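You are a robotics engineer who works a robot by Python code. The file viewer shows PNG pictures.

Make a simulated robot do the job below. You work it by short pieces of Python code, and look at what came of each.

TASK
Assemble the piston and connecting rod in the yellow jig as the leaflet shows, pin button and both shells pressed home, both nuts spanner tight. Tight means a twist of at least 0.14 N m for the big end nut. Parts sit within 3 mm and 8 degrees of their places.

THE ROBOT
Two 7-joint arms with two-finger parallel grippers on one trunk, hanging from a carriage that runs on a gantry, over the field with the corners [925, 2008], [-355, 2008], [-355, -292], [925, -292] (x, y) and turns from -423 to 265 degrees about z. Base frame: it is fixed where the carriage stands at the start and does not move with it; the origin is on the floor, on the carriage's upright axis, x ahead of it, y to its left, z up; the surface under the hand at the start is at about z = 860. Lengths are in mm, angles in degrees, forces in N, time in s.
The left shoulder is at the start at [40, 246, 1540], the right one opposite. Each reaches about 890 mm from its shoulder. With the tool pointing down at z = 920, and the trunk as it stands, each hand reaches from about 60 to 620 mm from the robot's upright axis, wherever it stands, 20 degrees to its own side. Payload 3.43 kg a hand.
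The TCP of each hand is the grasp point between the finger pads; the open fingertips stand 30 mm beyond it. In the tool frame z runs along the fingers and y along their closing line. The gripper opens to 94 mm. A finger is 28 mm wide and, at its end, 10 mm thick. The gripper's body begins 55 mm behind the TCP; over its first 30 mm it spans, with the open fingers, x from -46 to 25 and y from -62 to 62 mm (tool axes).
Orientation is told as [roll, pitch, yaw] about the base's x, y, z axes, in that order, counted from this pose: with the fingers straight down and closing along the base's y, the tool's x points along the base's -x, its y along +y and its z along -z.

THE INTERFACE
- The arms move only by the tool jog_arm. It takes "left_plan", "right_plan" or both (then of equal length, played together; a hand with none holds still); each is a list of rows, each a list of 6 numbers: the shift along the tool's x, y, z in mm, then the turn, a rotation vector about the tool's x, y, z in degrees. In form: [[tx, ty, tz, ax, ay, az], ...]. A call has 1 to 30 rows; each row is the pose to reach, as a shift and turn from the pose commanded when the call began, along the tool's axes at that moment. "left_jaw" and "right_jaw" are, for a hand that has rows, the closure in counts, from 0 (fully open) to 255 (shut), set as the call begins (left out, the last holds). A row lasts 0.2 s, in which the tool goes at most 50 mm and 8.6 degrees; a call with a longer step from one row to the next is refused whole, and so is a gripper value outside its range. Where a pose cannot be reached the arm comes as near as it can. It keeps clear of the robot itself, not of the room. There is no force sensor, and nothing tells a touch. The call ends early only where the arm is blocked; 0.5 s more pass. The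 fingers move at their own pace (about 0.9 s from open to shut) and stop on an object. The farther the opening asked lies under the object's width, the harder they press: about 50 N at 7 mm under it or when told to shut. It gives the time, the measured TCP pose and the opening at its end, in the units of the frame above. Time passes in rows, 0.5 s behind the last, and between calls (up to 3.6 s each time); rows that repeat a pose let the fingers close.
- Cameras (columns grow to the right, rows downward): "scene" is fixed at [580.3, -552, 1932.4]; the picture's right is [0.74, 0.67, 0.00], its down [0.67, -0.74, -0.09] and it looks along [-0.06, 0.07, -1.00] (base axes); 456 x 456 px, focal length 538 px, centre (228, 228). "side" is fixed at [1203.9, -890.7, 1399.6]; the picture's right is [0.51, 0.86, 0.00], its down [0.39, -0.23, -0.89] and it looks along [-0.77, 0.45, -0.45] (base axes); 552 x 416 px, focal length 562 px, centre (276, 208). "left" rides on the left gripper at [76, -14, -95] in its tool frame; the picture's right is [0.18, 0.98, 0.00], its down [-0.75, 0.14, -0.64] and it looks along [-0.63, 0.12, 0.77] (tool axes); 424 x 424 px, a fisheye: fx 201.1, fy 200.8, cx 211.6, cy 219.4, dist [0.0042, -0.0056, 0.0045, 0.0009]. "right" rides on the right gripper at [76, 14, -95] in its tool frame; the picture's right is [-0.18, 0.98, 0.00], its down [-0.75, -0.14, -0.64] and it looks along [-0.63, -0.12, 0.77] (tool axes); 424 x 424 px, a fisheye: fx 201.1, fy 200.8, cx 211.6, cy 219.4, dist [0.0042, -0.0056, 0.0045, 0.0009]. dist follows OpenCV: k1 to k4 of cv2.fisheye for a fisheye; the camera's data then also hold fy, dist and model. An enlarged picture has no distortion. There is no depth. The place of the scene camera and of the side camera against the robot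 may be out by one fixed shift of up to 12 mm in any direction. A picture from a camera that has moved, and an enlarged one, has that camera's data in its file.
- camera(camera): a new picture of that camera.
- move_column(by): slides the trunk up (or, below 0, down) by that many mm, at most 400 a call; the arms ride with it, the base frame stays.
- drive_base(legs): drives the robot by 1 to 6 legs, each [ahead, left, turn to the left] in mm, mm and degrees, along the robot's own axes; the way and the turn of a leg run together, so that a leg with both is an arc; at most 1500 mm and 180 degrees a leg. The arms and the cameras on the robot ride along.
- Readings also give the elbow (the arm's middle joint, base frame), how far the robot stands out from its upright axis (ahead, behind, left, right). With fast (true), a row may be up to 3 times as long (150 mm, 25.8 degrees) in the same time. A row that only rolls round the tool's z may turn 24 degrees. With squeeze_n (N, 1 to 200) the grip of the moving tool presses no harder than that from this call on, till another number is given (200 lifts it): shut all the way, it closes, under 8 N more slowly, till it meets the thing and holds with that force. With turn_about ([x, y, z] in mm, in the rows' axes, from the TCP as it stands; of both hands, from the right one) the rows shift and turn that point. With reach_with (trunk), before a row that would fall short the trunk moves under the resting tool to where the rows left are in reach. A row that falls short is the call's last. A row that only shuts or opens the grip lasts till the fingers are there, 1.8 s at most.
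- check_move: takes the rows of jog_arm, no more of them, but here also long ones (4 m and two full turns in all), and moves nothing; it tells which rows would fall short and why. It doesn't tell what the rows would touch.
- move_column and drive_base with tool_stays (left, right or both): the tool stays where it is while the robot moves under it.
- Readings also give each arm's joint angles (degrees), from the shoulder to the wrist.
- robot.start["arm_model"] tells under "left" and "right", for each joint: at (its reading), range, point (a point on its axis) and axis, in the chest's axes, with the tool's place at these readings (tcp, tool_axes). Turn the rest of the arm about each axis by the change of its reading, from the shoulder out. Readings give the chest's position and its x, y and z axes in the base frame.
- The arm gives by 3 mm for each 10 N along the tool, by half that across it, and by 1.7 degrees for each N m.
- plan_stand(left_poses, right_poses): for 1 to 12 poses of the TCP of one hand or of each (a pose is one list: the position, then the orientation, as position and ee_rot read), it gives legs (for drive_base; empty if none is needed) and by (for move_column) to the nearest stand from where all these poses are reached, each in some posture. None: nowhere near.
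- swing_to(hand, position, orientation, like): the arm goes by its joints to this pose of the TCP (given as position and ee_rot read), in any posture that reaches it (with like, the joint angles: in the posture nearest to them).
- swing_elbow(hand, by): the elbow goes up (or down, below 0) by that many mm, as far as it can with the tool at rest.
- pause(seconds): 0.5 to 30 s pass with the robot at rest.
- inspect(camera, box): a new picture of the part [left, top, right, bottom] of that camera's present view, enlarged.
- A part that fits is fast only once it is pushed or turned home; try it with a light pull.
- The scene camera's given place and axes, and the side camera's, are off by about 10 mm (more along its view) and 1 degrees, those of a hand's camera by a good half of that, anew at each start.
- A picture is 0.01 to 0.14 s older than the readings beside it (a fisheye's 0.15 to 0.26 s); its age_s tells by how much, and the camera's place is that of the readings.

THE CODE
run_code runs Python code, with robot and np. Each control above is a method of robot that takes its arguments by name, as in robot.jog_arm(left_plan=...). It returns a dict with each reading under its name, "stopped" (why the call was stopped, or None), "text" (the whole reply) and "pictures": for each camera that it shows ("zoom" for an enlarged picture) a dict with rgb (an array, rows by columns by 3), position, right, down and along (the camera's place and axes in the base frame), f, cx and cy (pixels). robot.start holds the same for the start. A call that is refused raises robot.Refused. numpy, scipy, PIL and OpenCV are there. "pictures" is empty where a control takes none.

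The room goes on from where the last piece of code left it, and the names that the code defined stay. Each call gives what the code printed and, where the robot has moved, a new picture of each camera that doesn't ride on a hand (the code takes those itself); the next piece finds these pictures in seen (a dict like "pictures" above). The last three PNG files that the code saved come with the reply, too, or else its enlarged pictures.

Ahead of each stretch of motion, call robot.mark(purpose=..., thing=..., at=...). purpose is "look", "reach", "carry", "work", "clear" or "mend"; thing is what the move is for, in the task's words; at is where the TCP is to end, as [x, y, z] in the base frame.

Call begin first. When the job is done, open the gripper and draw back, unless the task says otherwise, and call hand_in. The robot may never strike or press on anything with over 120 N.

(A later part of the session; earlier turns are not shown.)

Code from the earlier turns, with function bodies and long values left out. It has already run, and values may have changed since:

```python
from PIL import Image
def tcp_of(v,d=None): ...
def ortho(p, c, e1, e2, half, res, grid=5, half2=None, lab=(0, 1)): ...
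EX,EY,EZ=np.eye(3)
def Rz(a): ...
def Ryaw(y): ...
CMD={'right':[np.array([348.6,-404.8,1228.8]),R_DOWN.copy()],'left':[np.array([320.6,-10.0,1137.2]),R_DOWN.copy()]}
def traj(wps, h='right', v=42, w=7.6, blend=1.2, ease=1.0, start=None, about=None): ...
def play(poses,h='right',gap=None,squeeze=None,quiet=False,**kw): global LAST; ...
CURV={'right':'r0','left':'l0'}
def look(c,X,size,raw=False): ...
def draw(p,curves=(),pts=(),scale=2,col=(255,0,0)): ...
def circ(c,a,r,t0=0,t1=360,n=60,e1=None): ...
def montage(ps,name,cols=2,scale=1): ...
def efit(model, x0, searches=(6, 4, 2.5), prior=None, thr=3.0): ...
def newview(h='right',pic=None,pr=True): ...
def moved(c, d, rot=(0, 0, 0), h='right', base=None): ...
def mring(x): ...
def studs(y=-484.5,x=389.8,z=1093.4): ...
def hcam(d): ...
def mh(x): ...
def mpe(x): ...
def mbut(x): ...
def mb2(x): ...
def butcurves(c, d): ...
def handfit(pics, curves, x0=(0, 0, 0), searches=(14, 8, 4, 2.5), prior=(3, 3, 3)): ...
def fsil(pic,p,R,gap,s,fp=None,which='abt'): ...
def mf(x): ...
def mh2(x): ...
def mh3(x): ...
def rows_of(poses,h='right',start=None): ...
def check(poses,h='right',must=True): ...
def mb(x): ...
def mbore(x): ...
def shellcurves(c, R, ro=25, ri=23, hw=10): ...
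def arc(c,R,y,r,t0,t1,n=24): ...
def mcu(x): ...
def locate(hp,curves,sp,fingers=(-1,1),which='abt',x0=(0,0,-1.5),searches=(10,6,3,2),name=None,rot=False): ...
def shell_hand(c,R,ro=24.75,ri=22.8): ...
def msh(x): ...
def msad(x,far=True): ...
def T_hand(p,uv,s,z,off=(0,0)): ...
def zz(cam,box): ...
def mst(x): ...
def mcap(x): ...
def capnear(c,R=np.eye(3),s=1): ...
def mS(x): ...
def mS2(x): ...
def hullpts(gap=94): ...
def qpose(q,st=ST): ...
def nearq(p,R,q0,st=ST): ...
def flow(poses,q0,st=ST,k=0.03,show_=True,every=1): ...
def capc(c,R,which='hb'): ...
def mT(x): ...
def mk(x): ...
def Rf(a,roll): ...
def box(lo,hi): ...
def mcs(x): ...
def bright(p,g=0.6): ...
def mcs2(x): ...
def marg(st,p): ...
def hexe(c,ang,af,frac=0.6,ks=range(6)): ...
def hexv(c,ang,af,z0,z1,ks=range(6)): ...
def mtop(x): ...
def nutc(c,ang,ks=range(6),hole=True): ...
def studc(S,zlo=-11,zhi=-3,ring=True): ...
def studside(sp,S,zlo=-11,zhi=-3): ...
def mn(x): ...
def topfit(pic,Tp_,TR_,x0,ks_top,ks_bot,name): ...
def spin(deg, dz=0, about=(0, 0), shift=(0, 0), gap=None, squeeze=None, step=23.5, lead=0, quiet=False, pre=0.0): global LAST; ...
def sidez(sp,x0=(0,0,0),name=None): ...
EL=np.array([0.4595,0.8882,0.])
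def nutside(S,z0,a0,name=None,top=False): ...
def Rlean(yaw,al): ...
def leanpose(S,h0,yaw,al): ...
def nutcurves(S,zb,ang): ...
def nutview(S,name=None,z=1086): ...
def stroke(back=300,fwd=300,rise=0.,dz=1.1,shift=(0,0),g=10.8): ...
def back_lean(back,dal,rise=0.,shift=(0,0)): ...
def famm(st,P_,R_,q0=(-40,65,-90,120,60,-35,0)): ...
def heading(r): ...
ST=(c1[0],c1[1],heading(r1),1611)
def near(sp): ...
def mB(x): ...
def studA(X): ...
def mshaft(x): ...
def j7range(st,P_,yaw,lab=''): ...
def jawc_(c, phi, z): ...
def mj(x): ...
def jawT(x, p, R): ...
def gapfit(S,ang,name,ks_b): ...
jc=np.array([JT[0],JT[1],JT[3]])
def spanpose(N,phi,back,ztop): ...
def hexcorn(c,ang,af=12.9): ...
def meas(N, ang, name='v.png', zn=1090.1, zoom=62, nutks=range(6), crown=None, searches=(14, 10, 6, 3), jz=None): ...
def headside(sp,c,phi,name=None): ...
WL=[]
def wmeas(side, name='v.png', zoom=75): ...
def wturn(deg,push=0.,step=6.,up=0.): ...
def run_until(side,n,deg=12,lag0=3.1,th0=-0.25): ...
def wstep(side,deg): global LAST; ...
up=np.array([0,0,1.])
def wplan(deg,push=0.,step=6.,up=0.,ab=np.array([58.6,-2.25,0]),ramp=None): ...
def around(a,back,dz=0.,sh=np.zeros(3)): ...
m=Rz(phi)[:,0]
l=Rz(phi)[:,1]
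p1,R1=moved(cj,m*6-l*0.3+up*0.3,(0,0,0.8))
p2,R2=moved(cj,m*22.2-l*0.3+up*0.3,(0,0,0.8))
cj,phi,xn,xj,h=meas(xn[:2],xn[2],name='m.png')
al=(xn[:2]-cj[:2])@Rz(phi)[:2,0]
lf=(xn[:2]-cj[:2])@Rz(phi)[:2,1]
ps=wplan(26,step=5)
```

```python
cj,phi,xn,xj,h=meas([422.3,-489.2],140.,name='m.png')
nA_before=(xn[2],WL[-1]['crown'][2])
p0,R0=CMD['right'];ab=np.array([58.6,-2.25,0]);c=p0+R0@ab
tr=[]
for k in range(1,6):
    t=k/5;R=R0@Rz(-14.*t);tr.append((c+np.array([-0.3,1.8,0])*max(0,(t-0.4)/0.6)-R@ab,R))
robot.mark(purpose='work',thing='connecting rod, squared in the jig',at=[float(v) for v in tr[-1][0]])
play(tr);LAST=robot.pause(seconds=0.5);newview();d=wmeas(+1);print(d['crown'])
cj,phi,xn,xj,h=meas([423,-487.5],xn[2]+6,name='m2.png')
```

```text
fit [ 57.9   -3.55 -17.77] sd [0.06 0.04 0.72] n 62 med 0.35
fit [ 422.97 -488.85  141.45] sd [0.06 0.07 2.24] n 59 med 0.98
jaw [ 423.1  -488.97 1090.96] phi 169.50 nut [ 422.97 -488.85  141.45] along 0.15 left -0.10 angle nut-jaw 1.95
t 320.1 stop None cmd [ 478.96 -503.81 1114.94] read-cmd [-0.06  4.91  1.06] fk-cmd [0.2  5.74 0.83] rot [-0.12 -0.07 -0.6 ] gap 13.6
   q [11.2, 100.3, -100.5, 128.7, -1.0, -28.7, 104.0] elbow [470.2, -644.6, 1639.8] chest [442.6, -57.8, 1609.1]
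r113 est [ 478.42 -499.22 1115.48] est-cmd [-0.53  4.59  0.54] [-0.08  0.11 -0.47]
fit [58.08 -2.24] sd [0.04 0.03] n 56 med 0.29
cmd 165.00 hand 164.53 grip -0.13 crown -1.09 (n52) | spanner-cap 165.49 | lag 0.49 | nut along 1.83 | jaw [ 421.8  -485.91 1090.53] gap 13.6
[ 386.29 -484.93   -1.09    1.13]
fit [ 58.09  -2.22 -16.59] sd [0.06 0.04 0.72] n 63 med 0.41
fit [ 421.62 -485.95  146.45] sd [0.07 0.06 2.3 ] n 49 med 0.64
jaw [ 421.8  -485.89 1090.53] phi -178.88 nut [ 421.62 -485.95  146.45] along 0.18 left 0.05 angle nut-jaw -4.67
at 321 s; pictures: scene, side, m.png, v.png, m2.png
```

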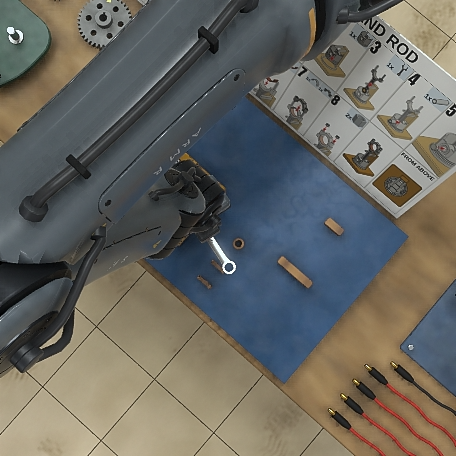

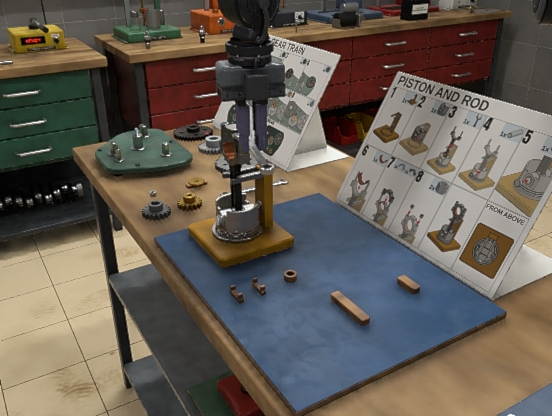

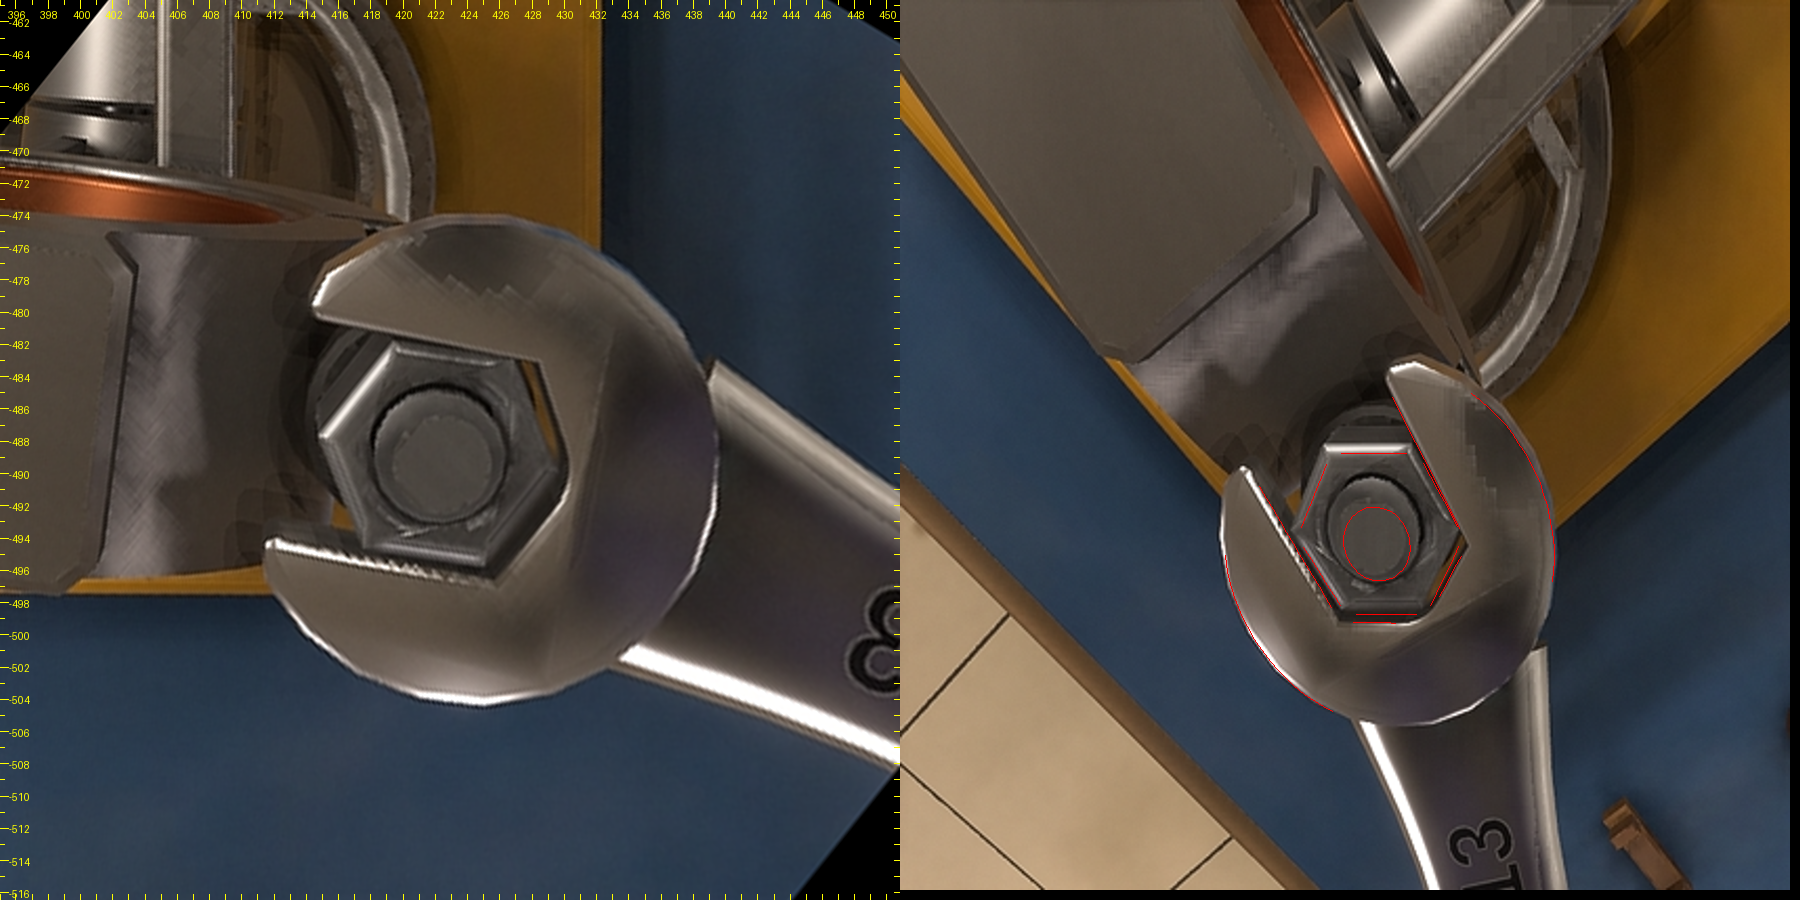

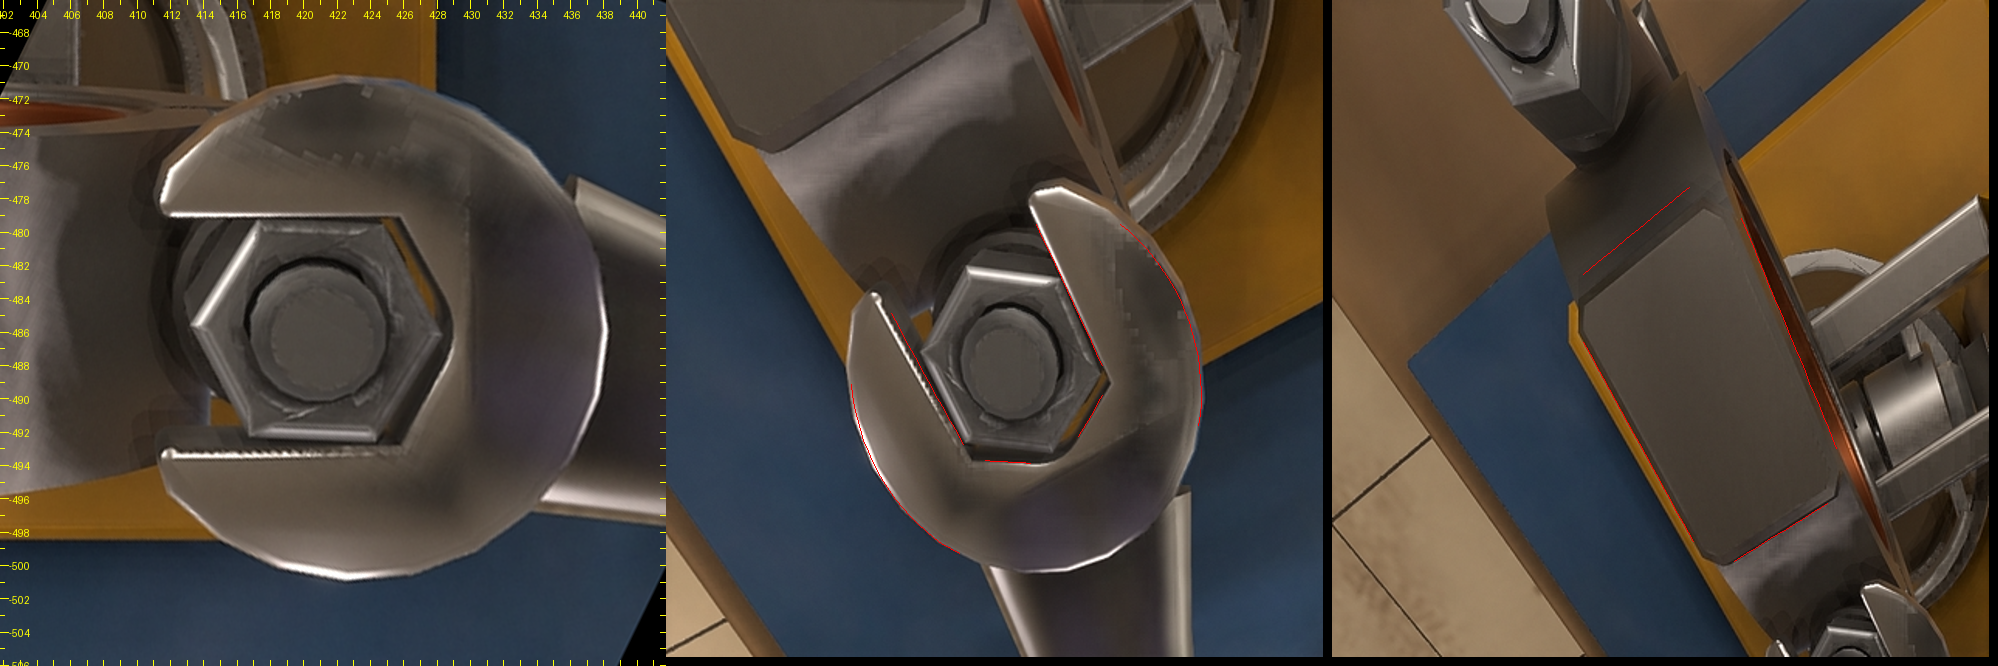

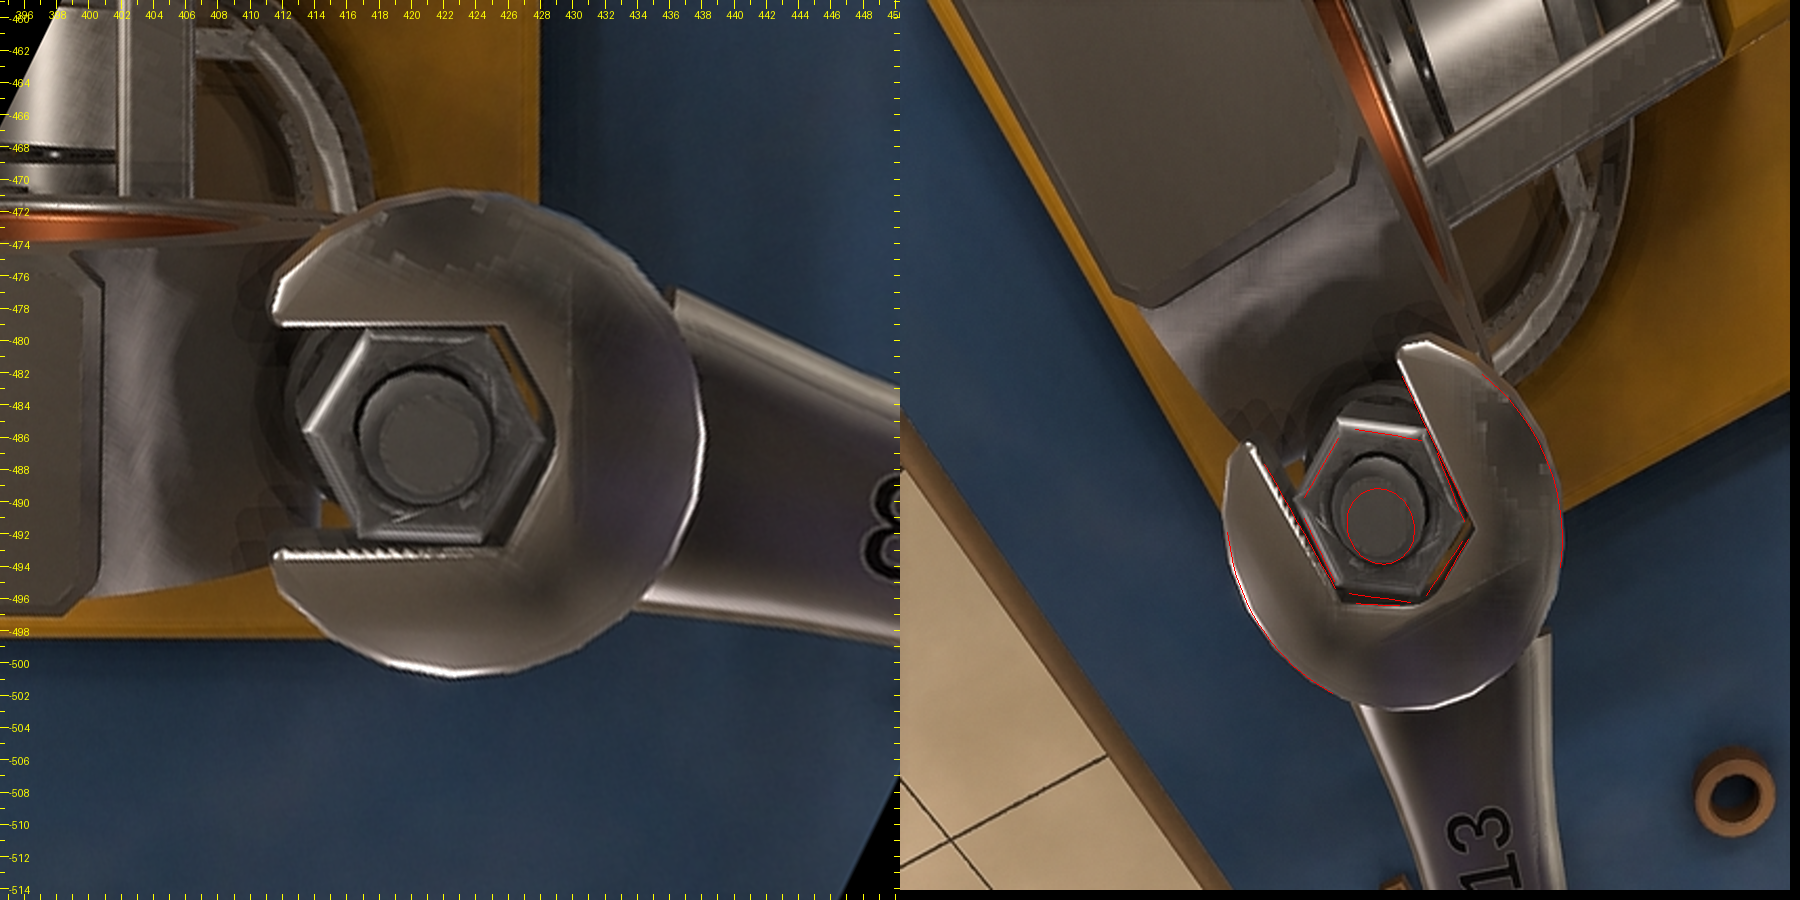

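```python
sp=look('side',[389,-486,1085],110)
def tipfit(sp,X):
    f=lambda x:[(sp,circ(np.array(X)+x[0]*EL+[0,0,x[1]],EZ,2.9))]
    x=efit(f,[0,0],(8,5,3,2),thr=1.);return np.array(X)+x[0]*EL+[0,0,x[1]]
A_=tipfit(sp,[421.2,-486,1093.4]);B_=tipfit(sp,[353.9,-484.8,1093.4]);print(A_,B_)
im=draw(sp,[circ(A_,EZ,2.9),circ(B_,EZ,2.9)],scale=2);im.save('v.png')
# hand camera: cap crown, far stud, jig fork and piston
hp=look('right',[389,-486,1060],190)
o1=ortho(hp,[389,-486,1092.7],EX,EY,45,0.1,grid=1);o2=ortho(hp,[389,-470,1000],EX,EY,45,0.1,grid=1)
montage([o1,o2],'s.png',2)
```

```text
numpy/_core/fromnumeric.py:3860: RuntimeWarning: Mean of empty slice.
  return _methods._mean(a, axis=axis, dtype=dtype,
numpy/_core/_methods.py:144: RuntimeWarning: invalid value encountered in scalar divide
  ret = ret.dtype.type(ret / rcount)
fit [0. 0.] sd [0. 0.] n 0 med nan
fit [-0.81 -0.62] sd [0.1  0.05] n 58 med 0.10
[ 421.2 -486.  1093.4] [ 353.53 -485.52 1092.78]
at 321 s; pictures: v.png, s.png
```

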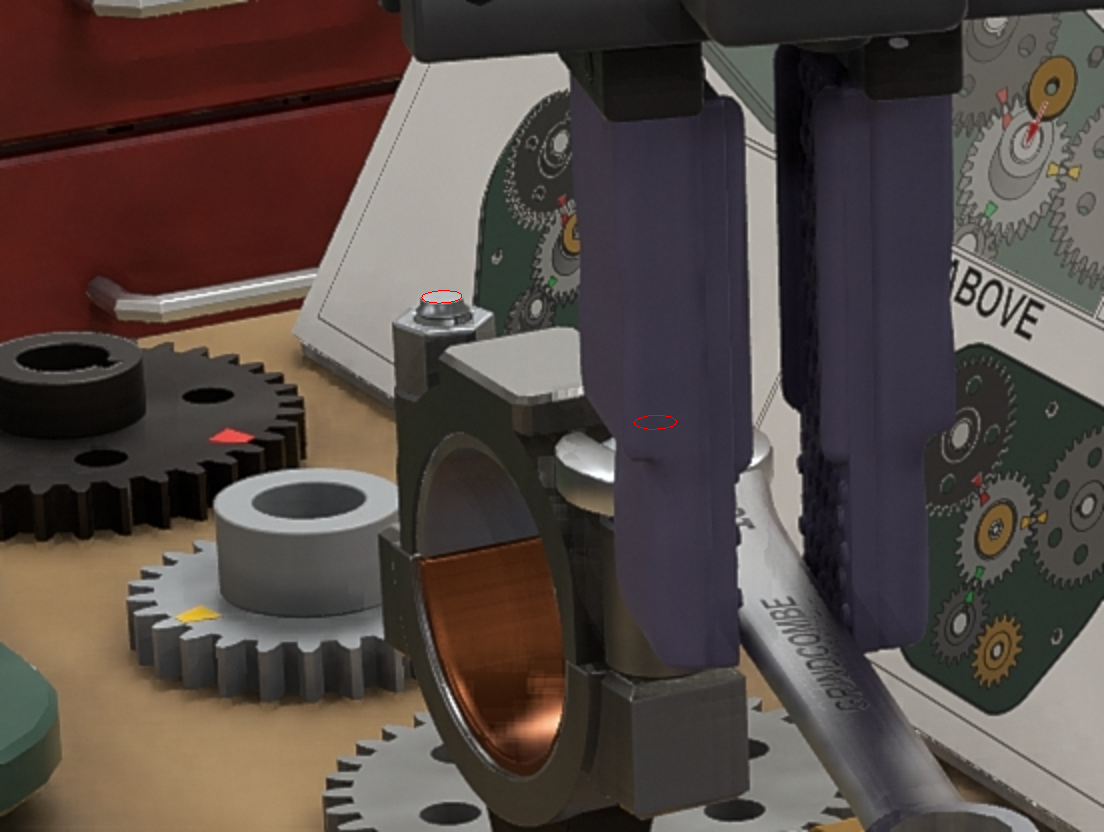

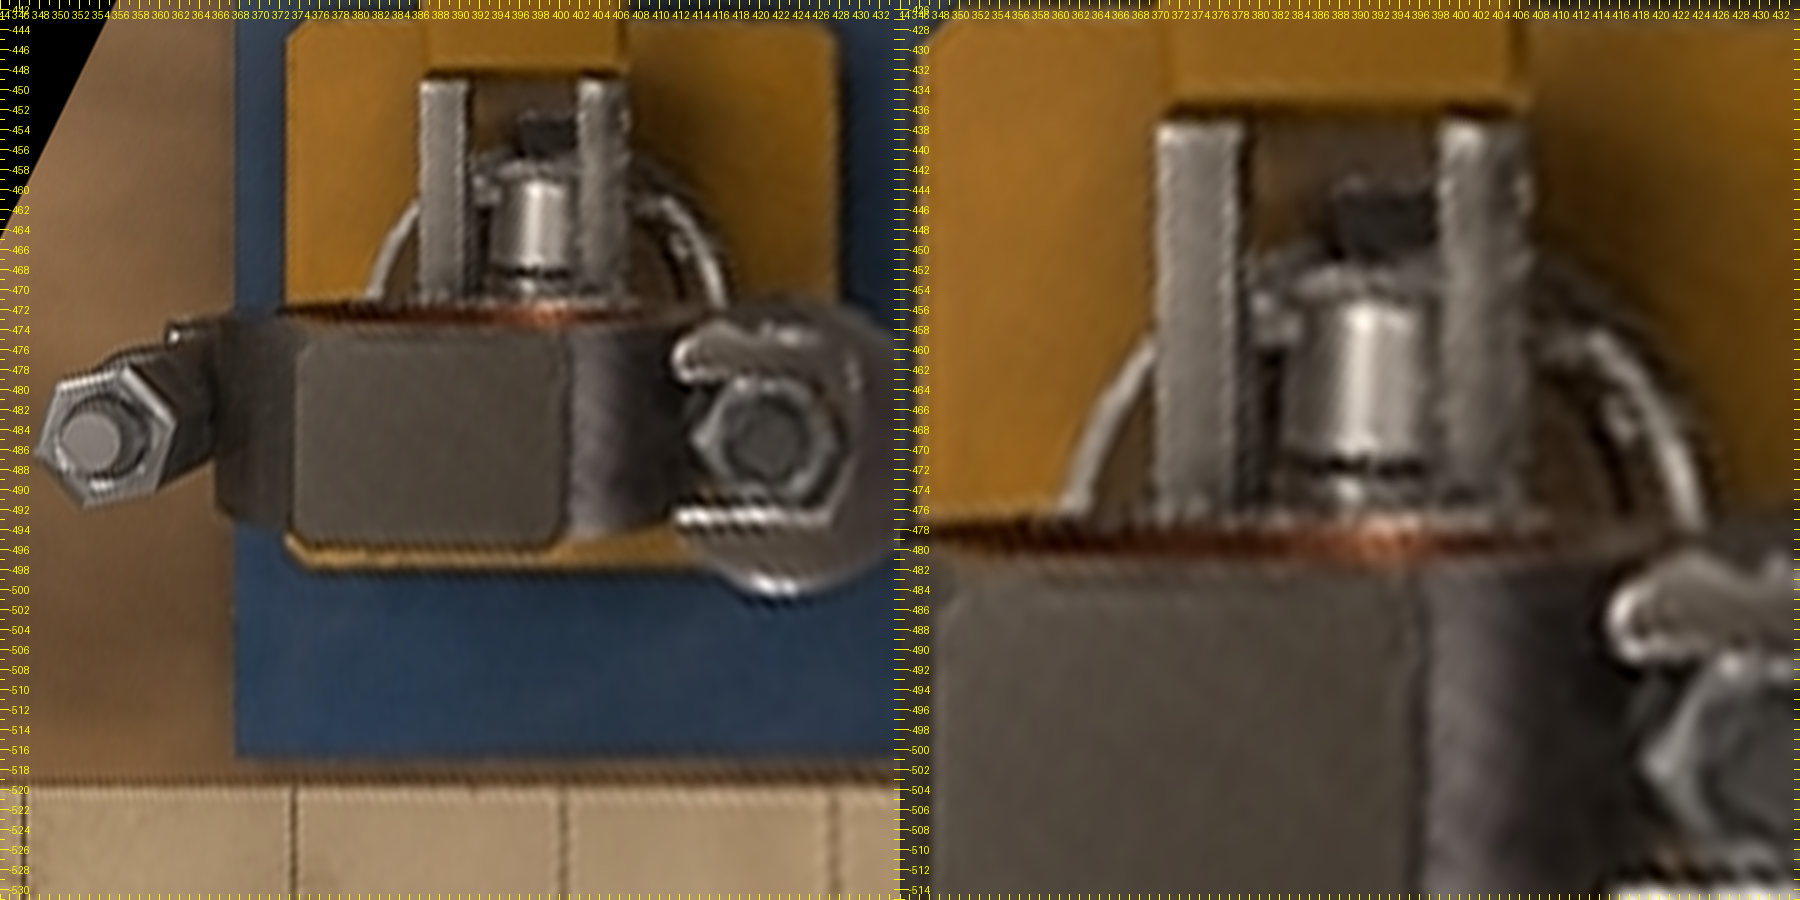

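```python
im0=Image.fromarray(robot.start['pictures']['scene']['rgb']).resize((912,912));im1=Image.fromarray(robot.camera(camera='scene')['pictures']['scene']['rgb']).resize((912,912))
montage([im0,im1],'v.png',2)
p0,R0=CMD['right'];c=p0+R0@ab
R1=R0@Rz(2.5);sh=np.array([1.4,-0.8,0.4]);md=R1@Rz(-15.9)[:,0]
tr0=[(p0+sh,R0),(c+sh-R1@ab,R1)]
pt=np.array([761.8,-410.1,900.8])-np.array([1.1,4.6,-1.0]);Rt=Ryaw(-90.6)
p1=tr0[-1][0]
w=[(p1-md*14+up*1.5,R1,7,7.6),(p1-md*40+up*6,R1,20,7.6),(pt+[-90,-20,130],Ryaw(-70),42,7.6),(pt+[0,0,45],Rt,40,7.6),(pt+[0,0,10],Rt,18,7.6)]
tr=tr0+traj(w,start=tr0[-1]);print(len(tr))
r=check(tr,must=False)
q=np.array(LAST['right_joint angles']);print(q)
```

```text
19
every row is in reach
[  11.2  100.3 -100.5  128.7   -1.2  -28.7  104.1]
at 321 s; pictures: scene, side, v.png
```

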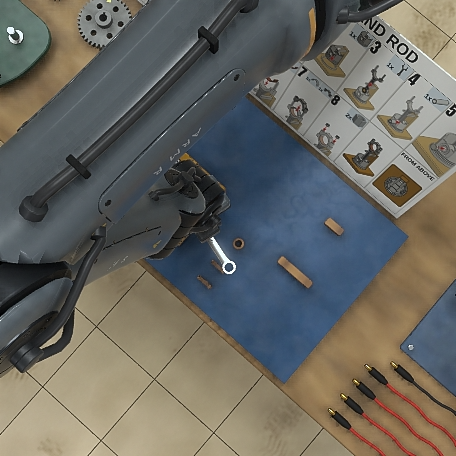

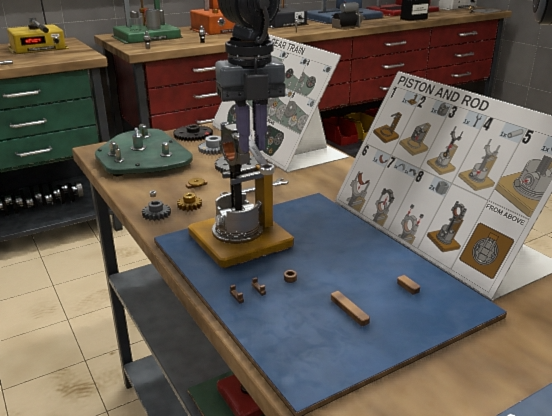

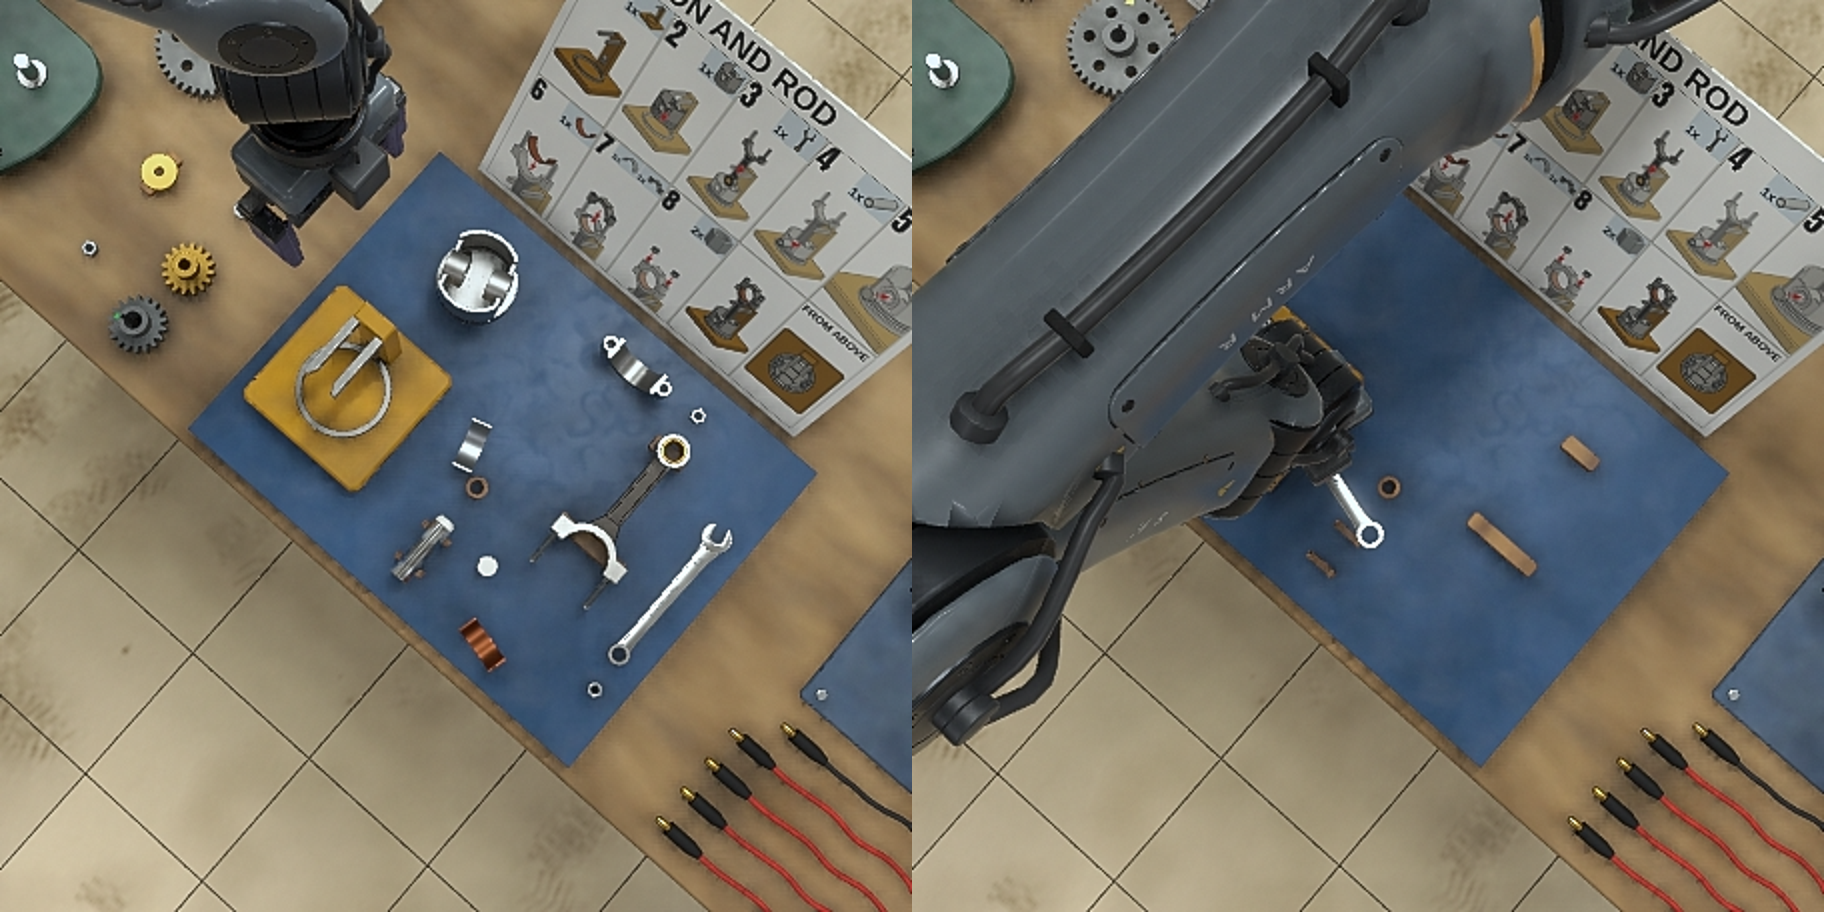

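```python
j7range(ST,pt,-86,'put')
Rt=Ryaw(-86.5)
# keep the spanner's middle where it lay
mid_tool=np.array([-18.,0,0]);pt=np.array([761.8,-410.1,900.8])+Ryaw(-90.6)@mid_tool-Rt@mid_tool-np.array([1.1,4.6,-1.0]);print(pt)
w=[(p1-md*14+up*1.5,R1,7,7.6),(p1-md*40+up*6,R1,20,7.6),(pt+[-90,-20,130],Ryaw(-68),42,7.6),(pt+[0,0,45],Rt,40,7.6),(pt+[0,0,10],Rt,18,7.6)]
tr=tr0+traj(w,start=tr0[-1]);check(tr)
robot.mark(purpose='carry',thing='spanner, back to its place',at=[float(v) for v in pt+[1.1,4.6,-1.0]])
play(tr);LAST=robot.pause(seconds=0.5);newview()
Tp,TR=tcp_of(CURV['right'])
sp=look('side',Tp+[0,-15,-15],200)
im=draw(sp,jawT([58.1,-2.2,-15.9,jc[2]],Tp,TR),scale=2);im.save('v.png')
P_=sidez(look('side',Tp+[0,0,-5],110),name='s.png');print(P_,P_-CMD['right'][0])
```

```text
put [ 761. -415.  902.] yaw -86 j7 from 152 to 207, at best margin (50): 192 [ 35.  46. -95.  70. -34. -19.]
[ 759.41 -414.73  901.8 ]
every row is in reach
t 325.1 stop None cmd [ 759.41 -414.73  911.8 ] read-cmd [-0.41  5.63  1.8 ] fk-cmd [-1.28  5.51  0.91] rot [-0.21  0.19  0.2 ] gap 13.5
   q [0.8, 36.1, -29.9, 71.6, -44.9, -42.8, 155.3] elbow [513.5, -495.0, 1330.2] chest [442.5, -59.0, 1611.7]
r114 est [ 758.01 -409.06  912.85] est-cmd [-1.4   5.68  1.05] [-0.11  0.08  0.2 ]
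fit [ 0.79 -2.41] sd [0.09 0.13] n 30 med 0.20
[ 758.38 -408.35  910.44] [-1.04  6.38 -1.36]
at 326 s; pictures: scene, side, v.png, s.png
```

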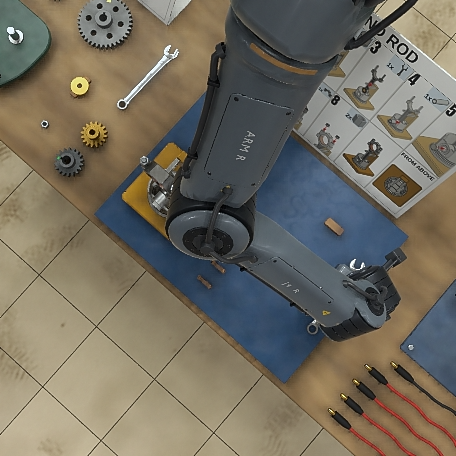

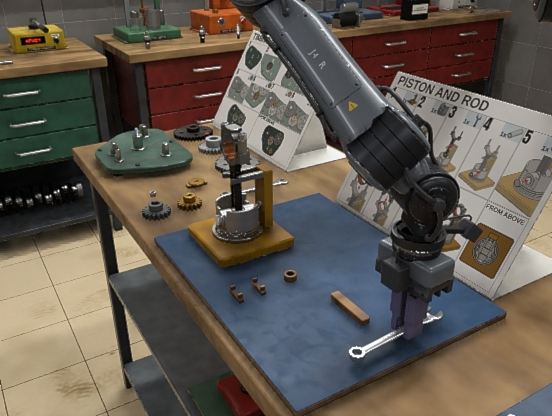

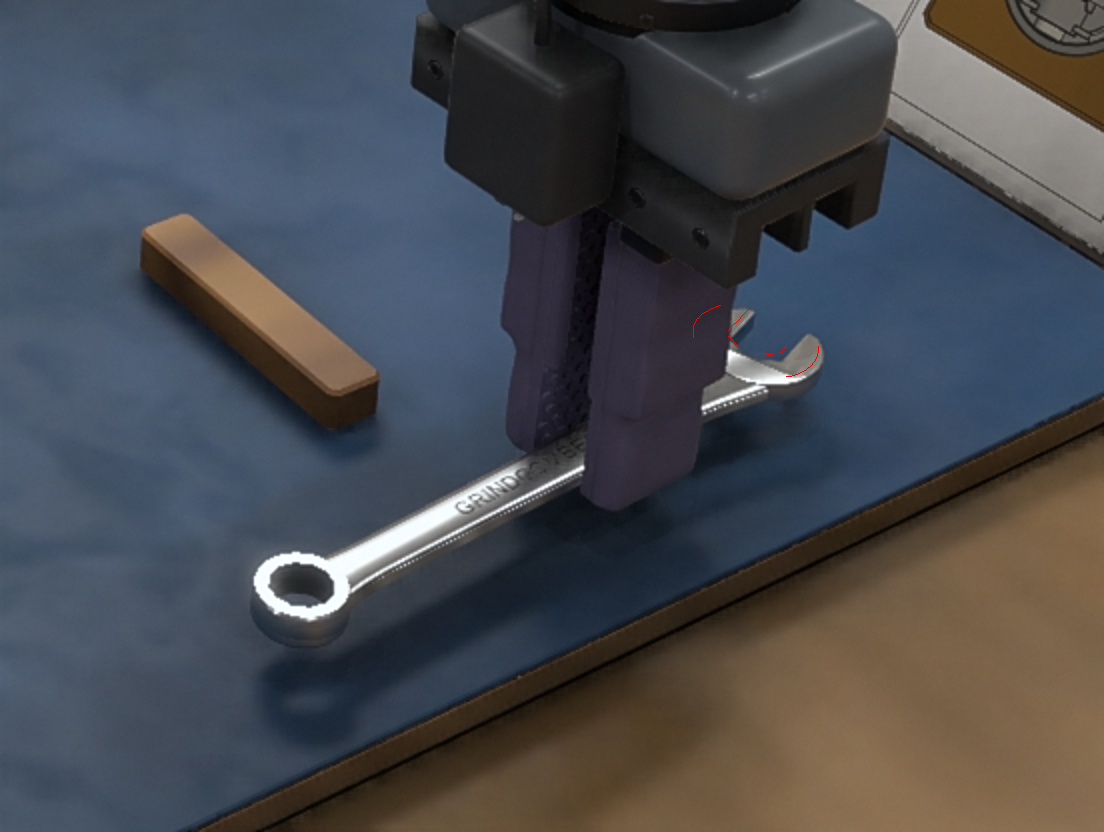

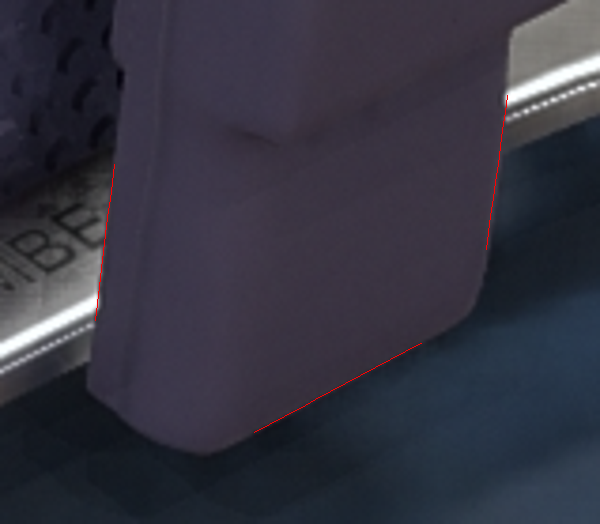

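```python
S_,a_,b_=studs(y=-486.3,x=388.5)
print(S_.mean(0),np.degrees(np.arctan2(*(S_[1]-S_[0])[[1,0]])))
a1=look('side',[389,-486,1070],90);a2=look('side',[389,-495,925],130);b1=look('scene',[389,-486,1020],150)
def fit_(p,w=660):
    im=Image.fromarray(bright(p,.75)['rgb'] if isinstance(bright(p,.75),dict) else p['rgb']);return im.resize((w,int(w*im.size[1]/im.size[0])))
fit_(a1,1200).save('v.png');fit_(a2,1200).save('s.png');fit_(b1,1000).save('m.png')
```

```text
stud [ 354.56 -485.79 1093.19] 0.28
stud [ 421.07 -483.3  1092.76] 2.88
[ 387.82 -484.55 1092.97] 2.147326243126707
at 326 s; pictures: v.png, s.png, m.png
```

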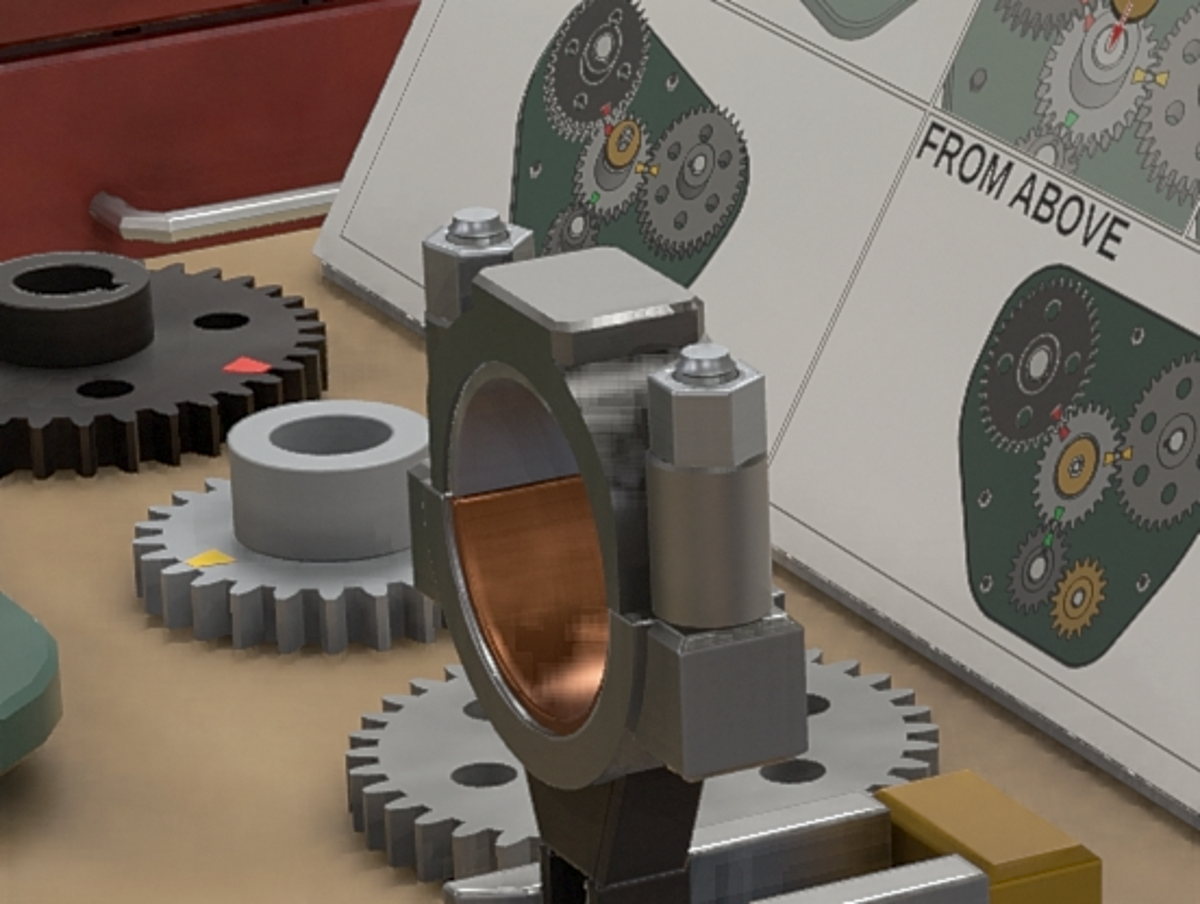

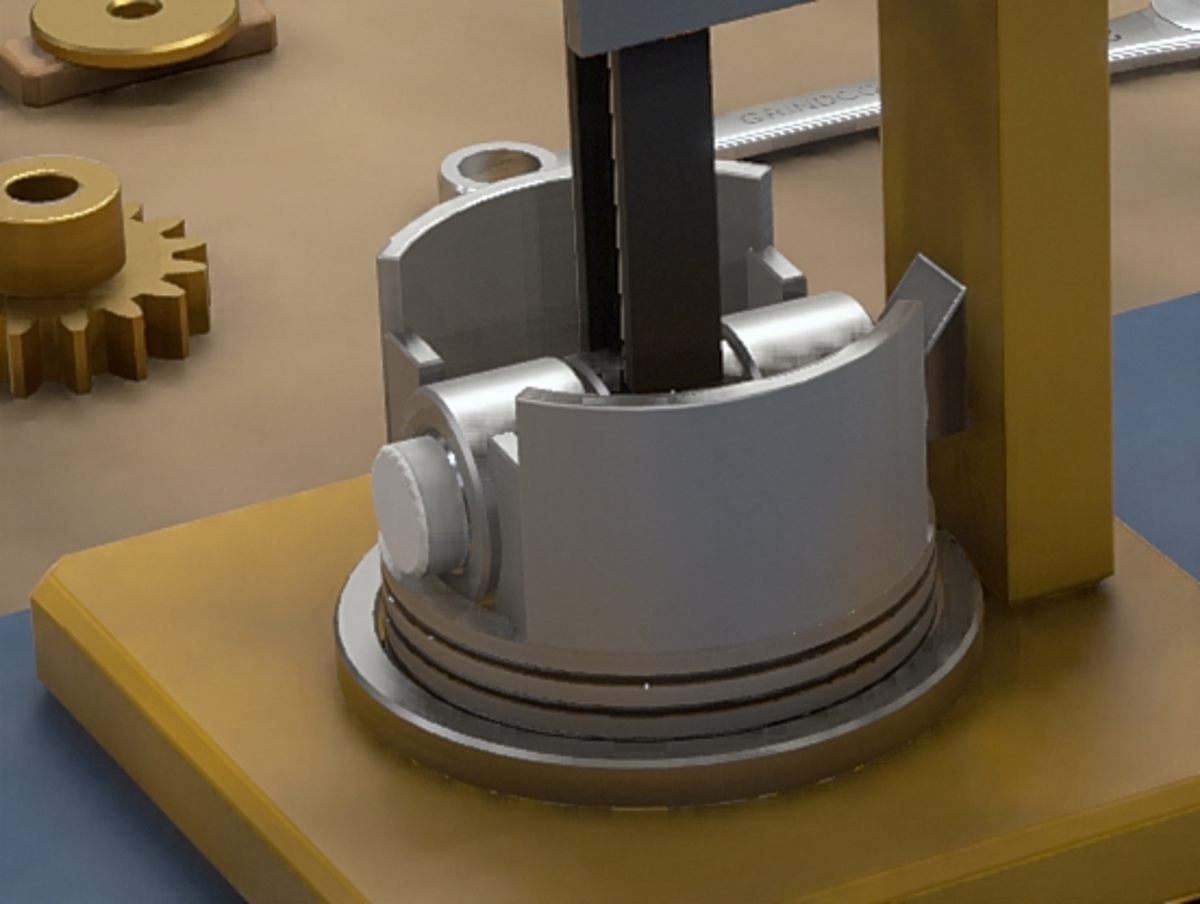

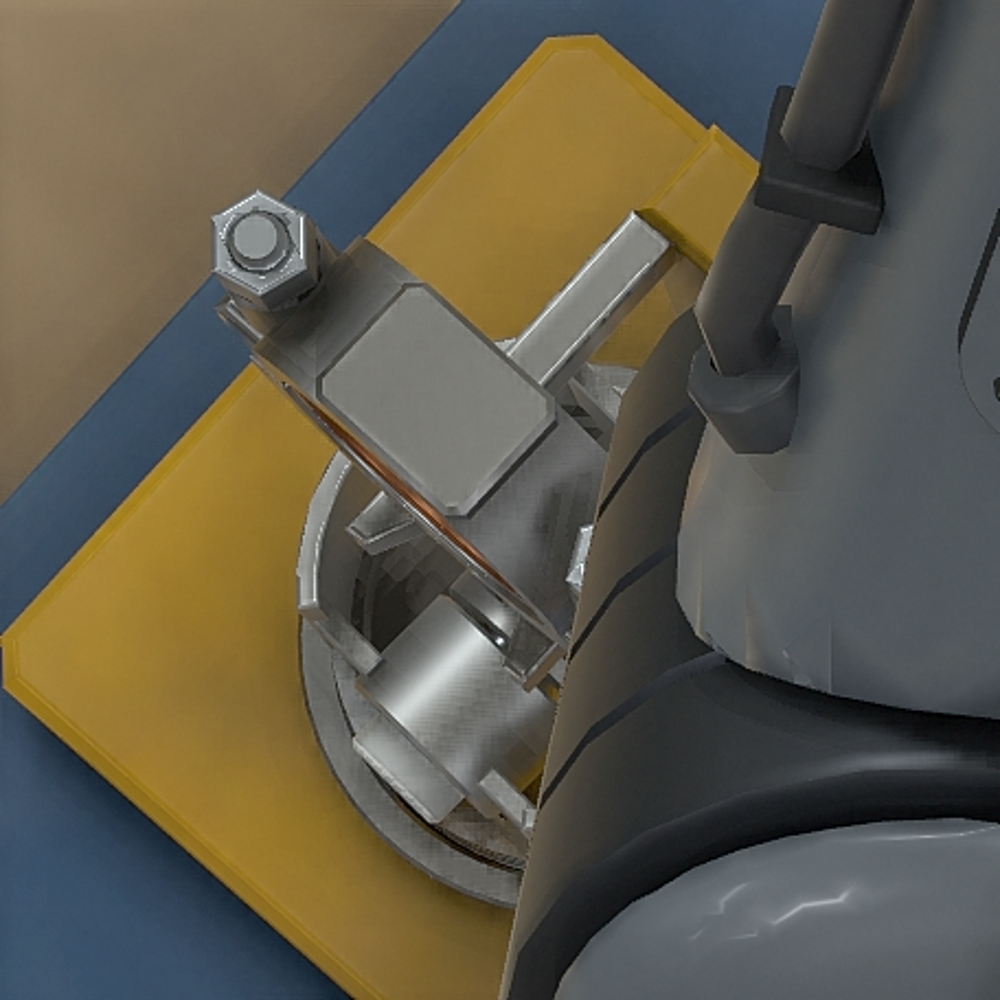

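```python
A_=tipfit(a1,[421.9,-486.5,1093.5]);B_=tipfit(a1,[354.56,-485.8,1093.2]);print(A_,B_)
sp=look('side',[389,-522,922],60);sc=look('scene',[389,-515,925],70)
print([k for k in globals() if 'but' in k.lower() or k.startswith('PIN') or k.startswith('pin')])
o1=ortho(bright(sc,.7),[389,-515,921],EX,EY,26,0.055,grid=1);o2=ortho(bright(sp,.7),[389.3,-526.3,921],EX,EZ,26,0.055,grid=1)
montage([o1,o2],'v.png',2)
```

```text
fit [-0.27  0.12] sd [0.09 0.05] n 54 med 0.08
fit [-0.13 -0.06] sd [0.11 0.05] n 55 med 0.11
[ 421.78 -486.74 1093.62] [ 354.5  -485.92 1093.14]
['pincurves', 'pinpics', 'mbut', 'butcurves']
at 326 s; pictures: v.png
```

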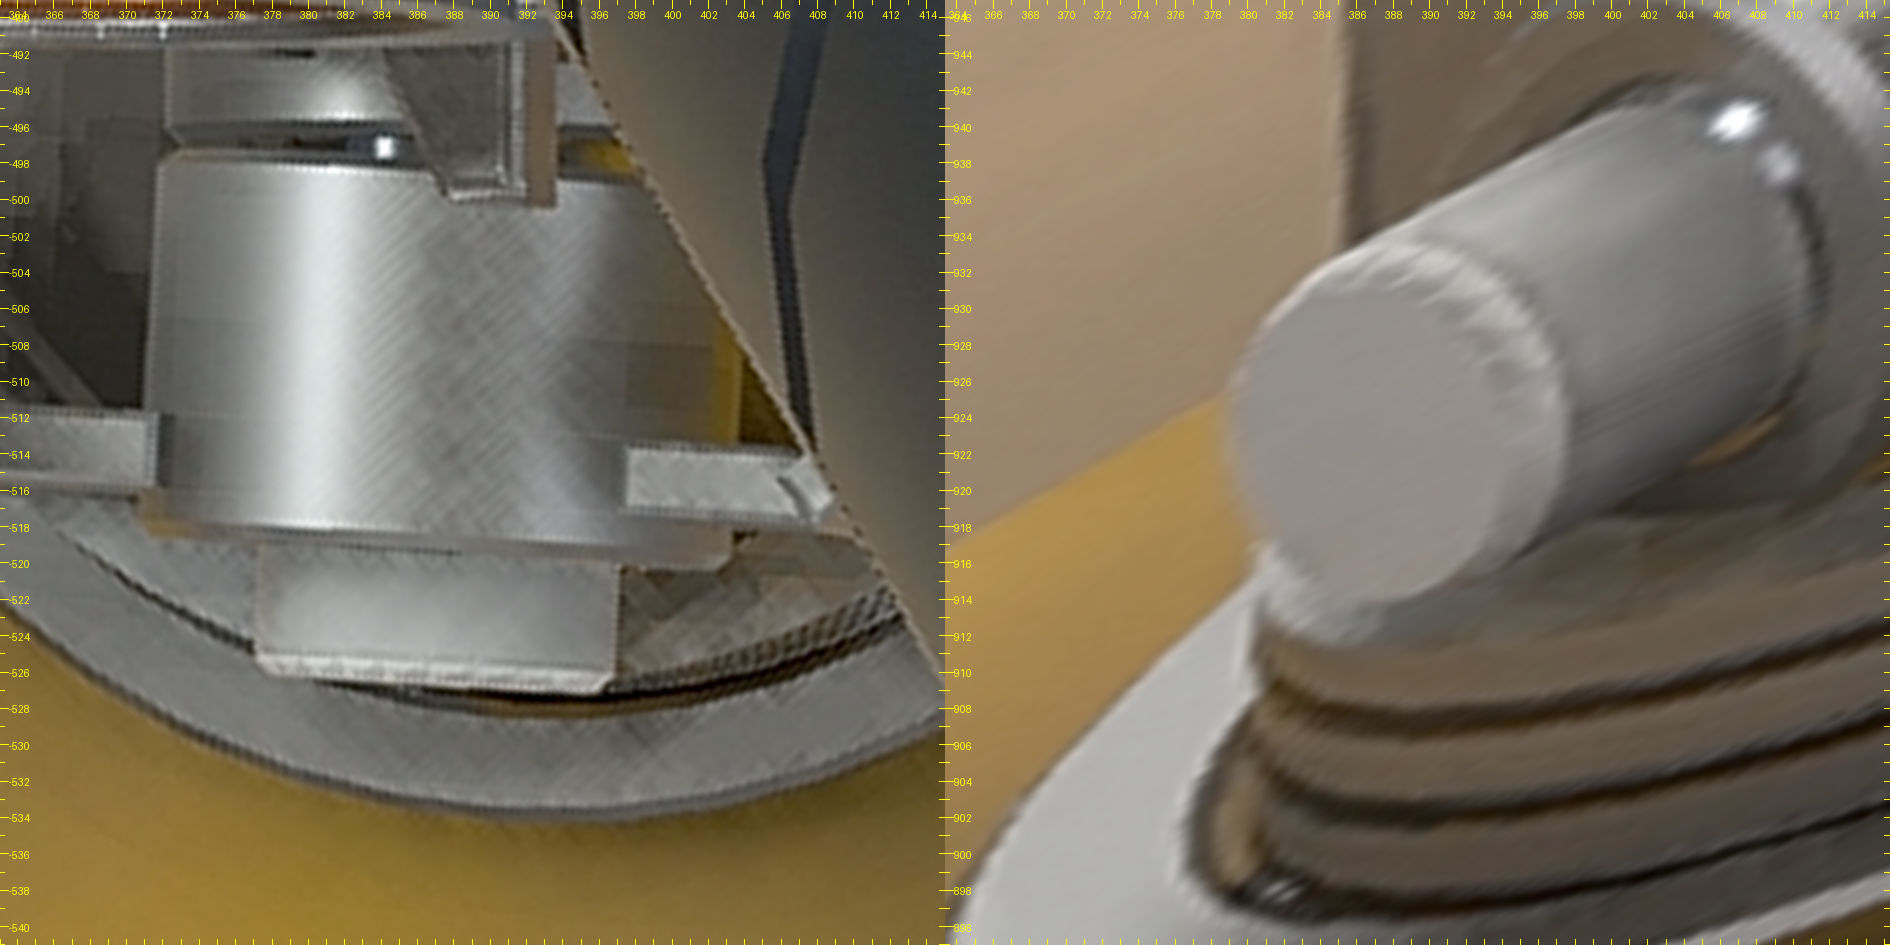

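```python
p0,R0=CMD['right']
pd=p0+np.array([1.0,-1.0,-9.3])
robot.mark(purpose='carry',thing='spanner, back to its place',at=[760.4,-409.6,901.0])
play(traj([(pd,R0,4.5,7.6)]));newview()
P_=sidez(look('side',tcp_of(CURV['right'])[0]+[0,0,-5],110));print(P_)
sp=look('side',[760,-425,880],200);fit_(sp,1100).save('v.png')
```

```text
t 326.8 stop None cmd [ 760.41 -415.73  902.5 ] read-cmd [-0.11  3.93  1.3 ] fk-cmd [0.13 4.56 0.13] rot [-0.31  0.08  0.2 ] gap 13.6
   q [0.3, 33.7, -27.1, 68.8, -43.0, -43.5, 150.3] elbow [512.7, -482.1, 1321.6] chest [442.6, -59.0, 1611.2]
r115 est [ 760.54 -411.35  902.99] est-cmd [0.13 4.38 0.49] [-0.21  0.11  0.16]
fit [ 0.53 -2.27] sd [0.09 0.13] n 30 med 0.14
[ 760.79 -410.88  900.72]
at 327 s; pictures: scene, side, v.png
```

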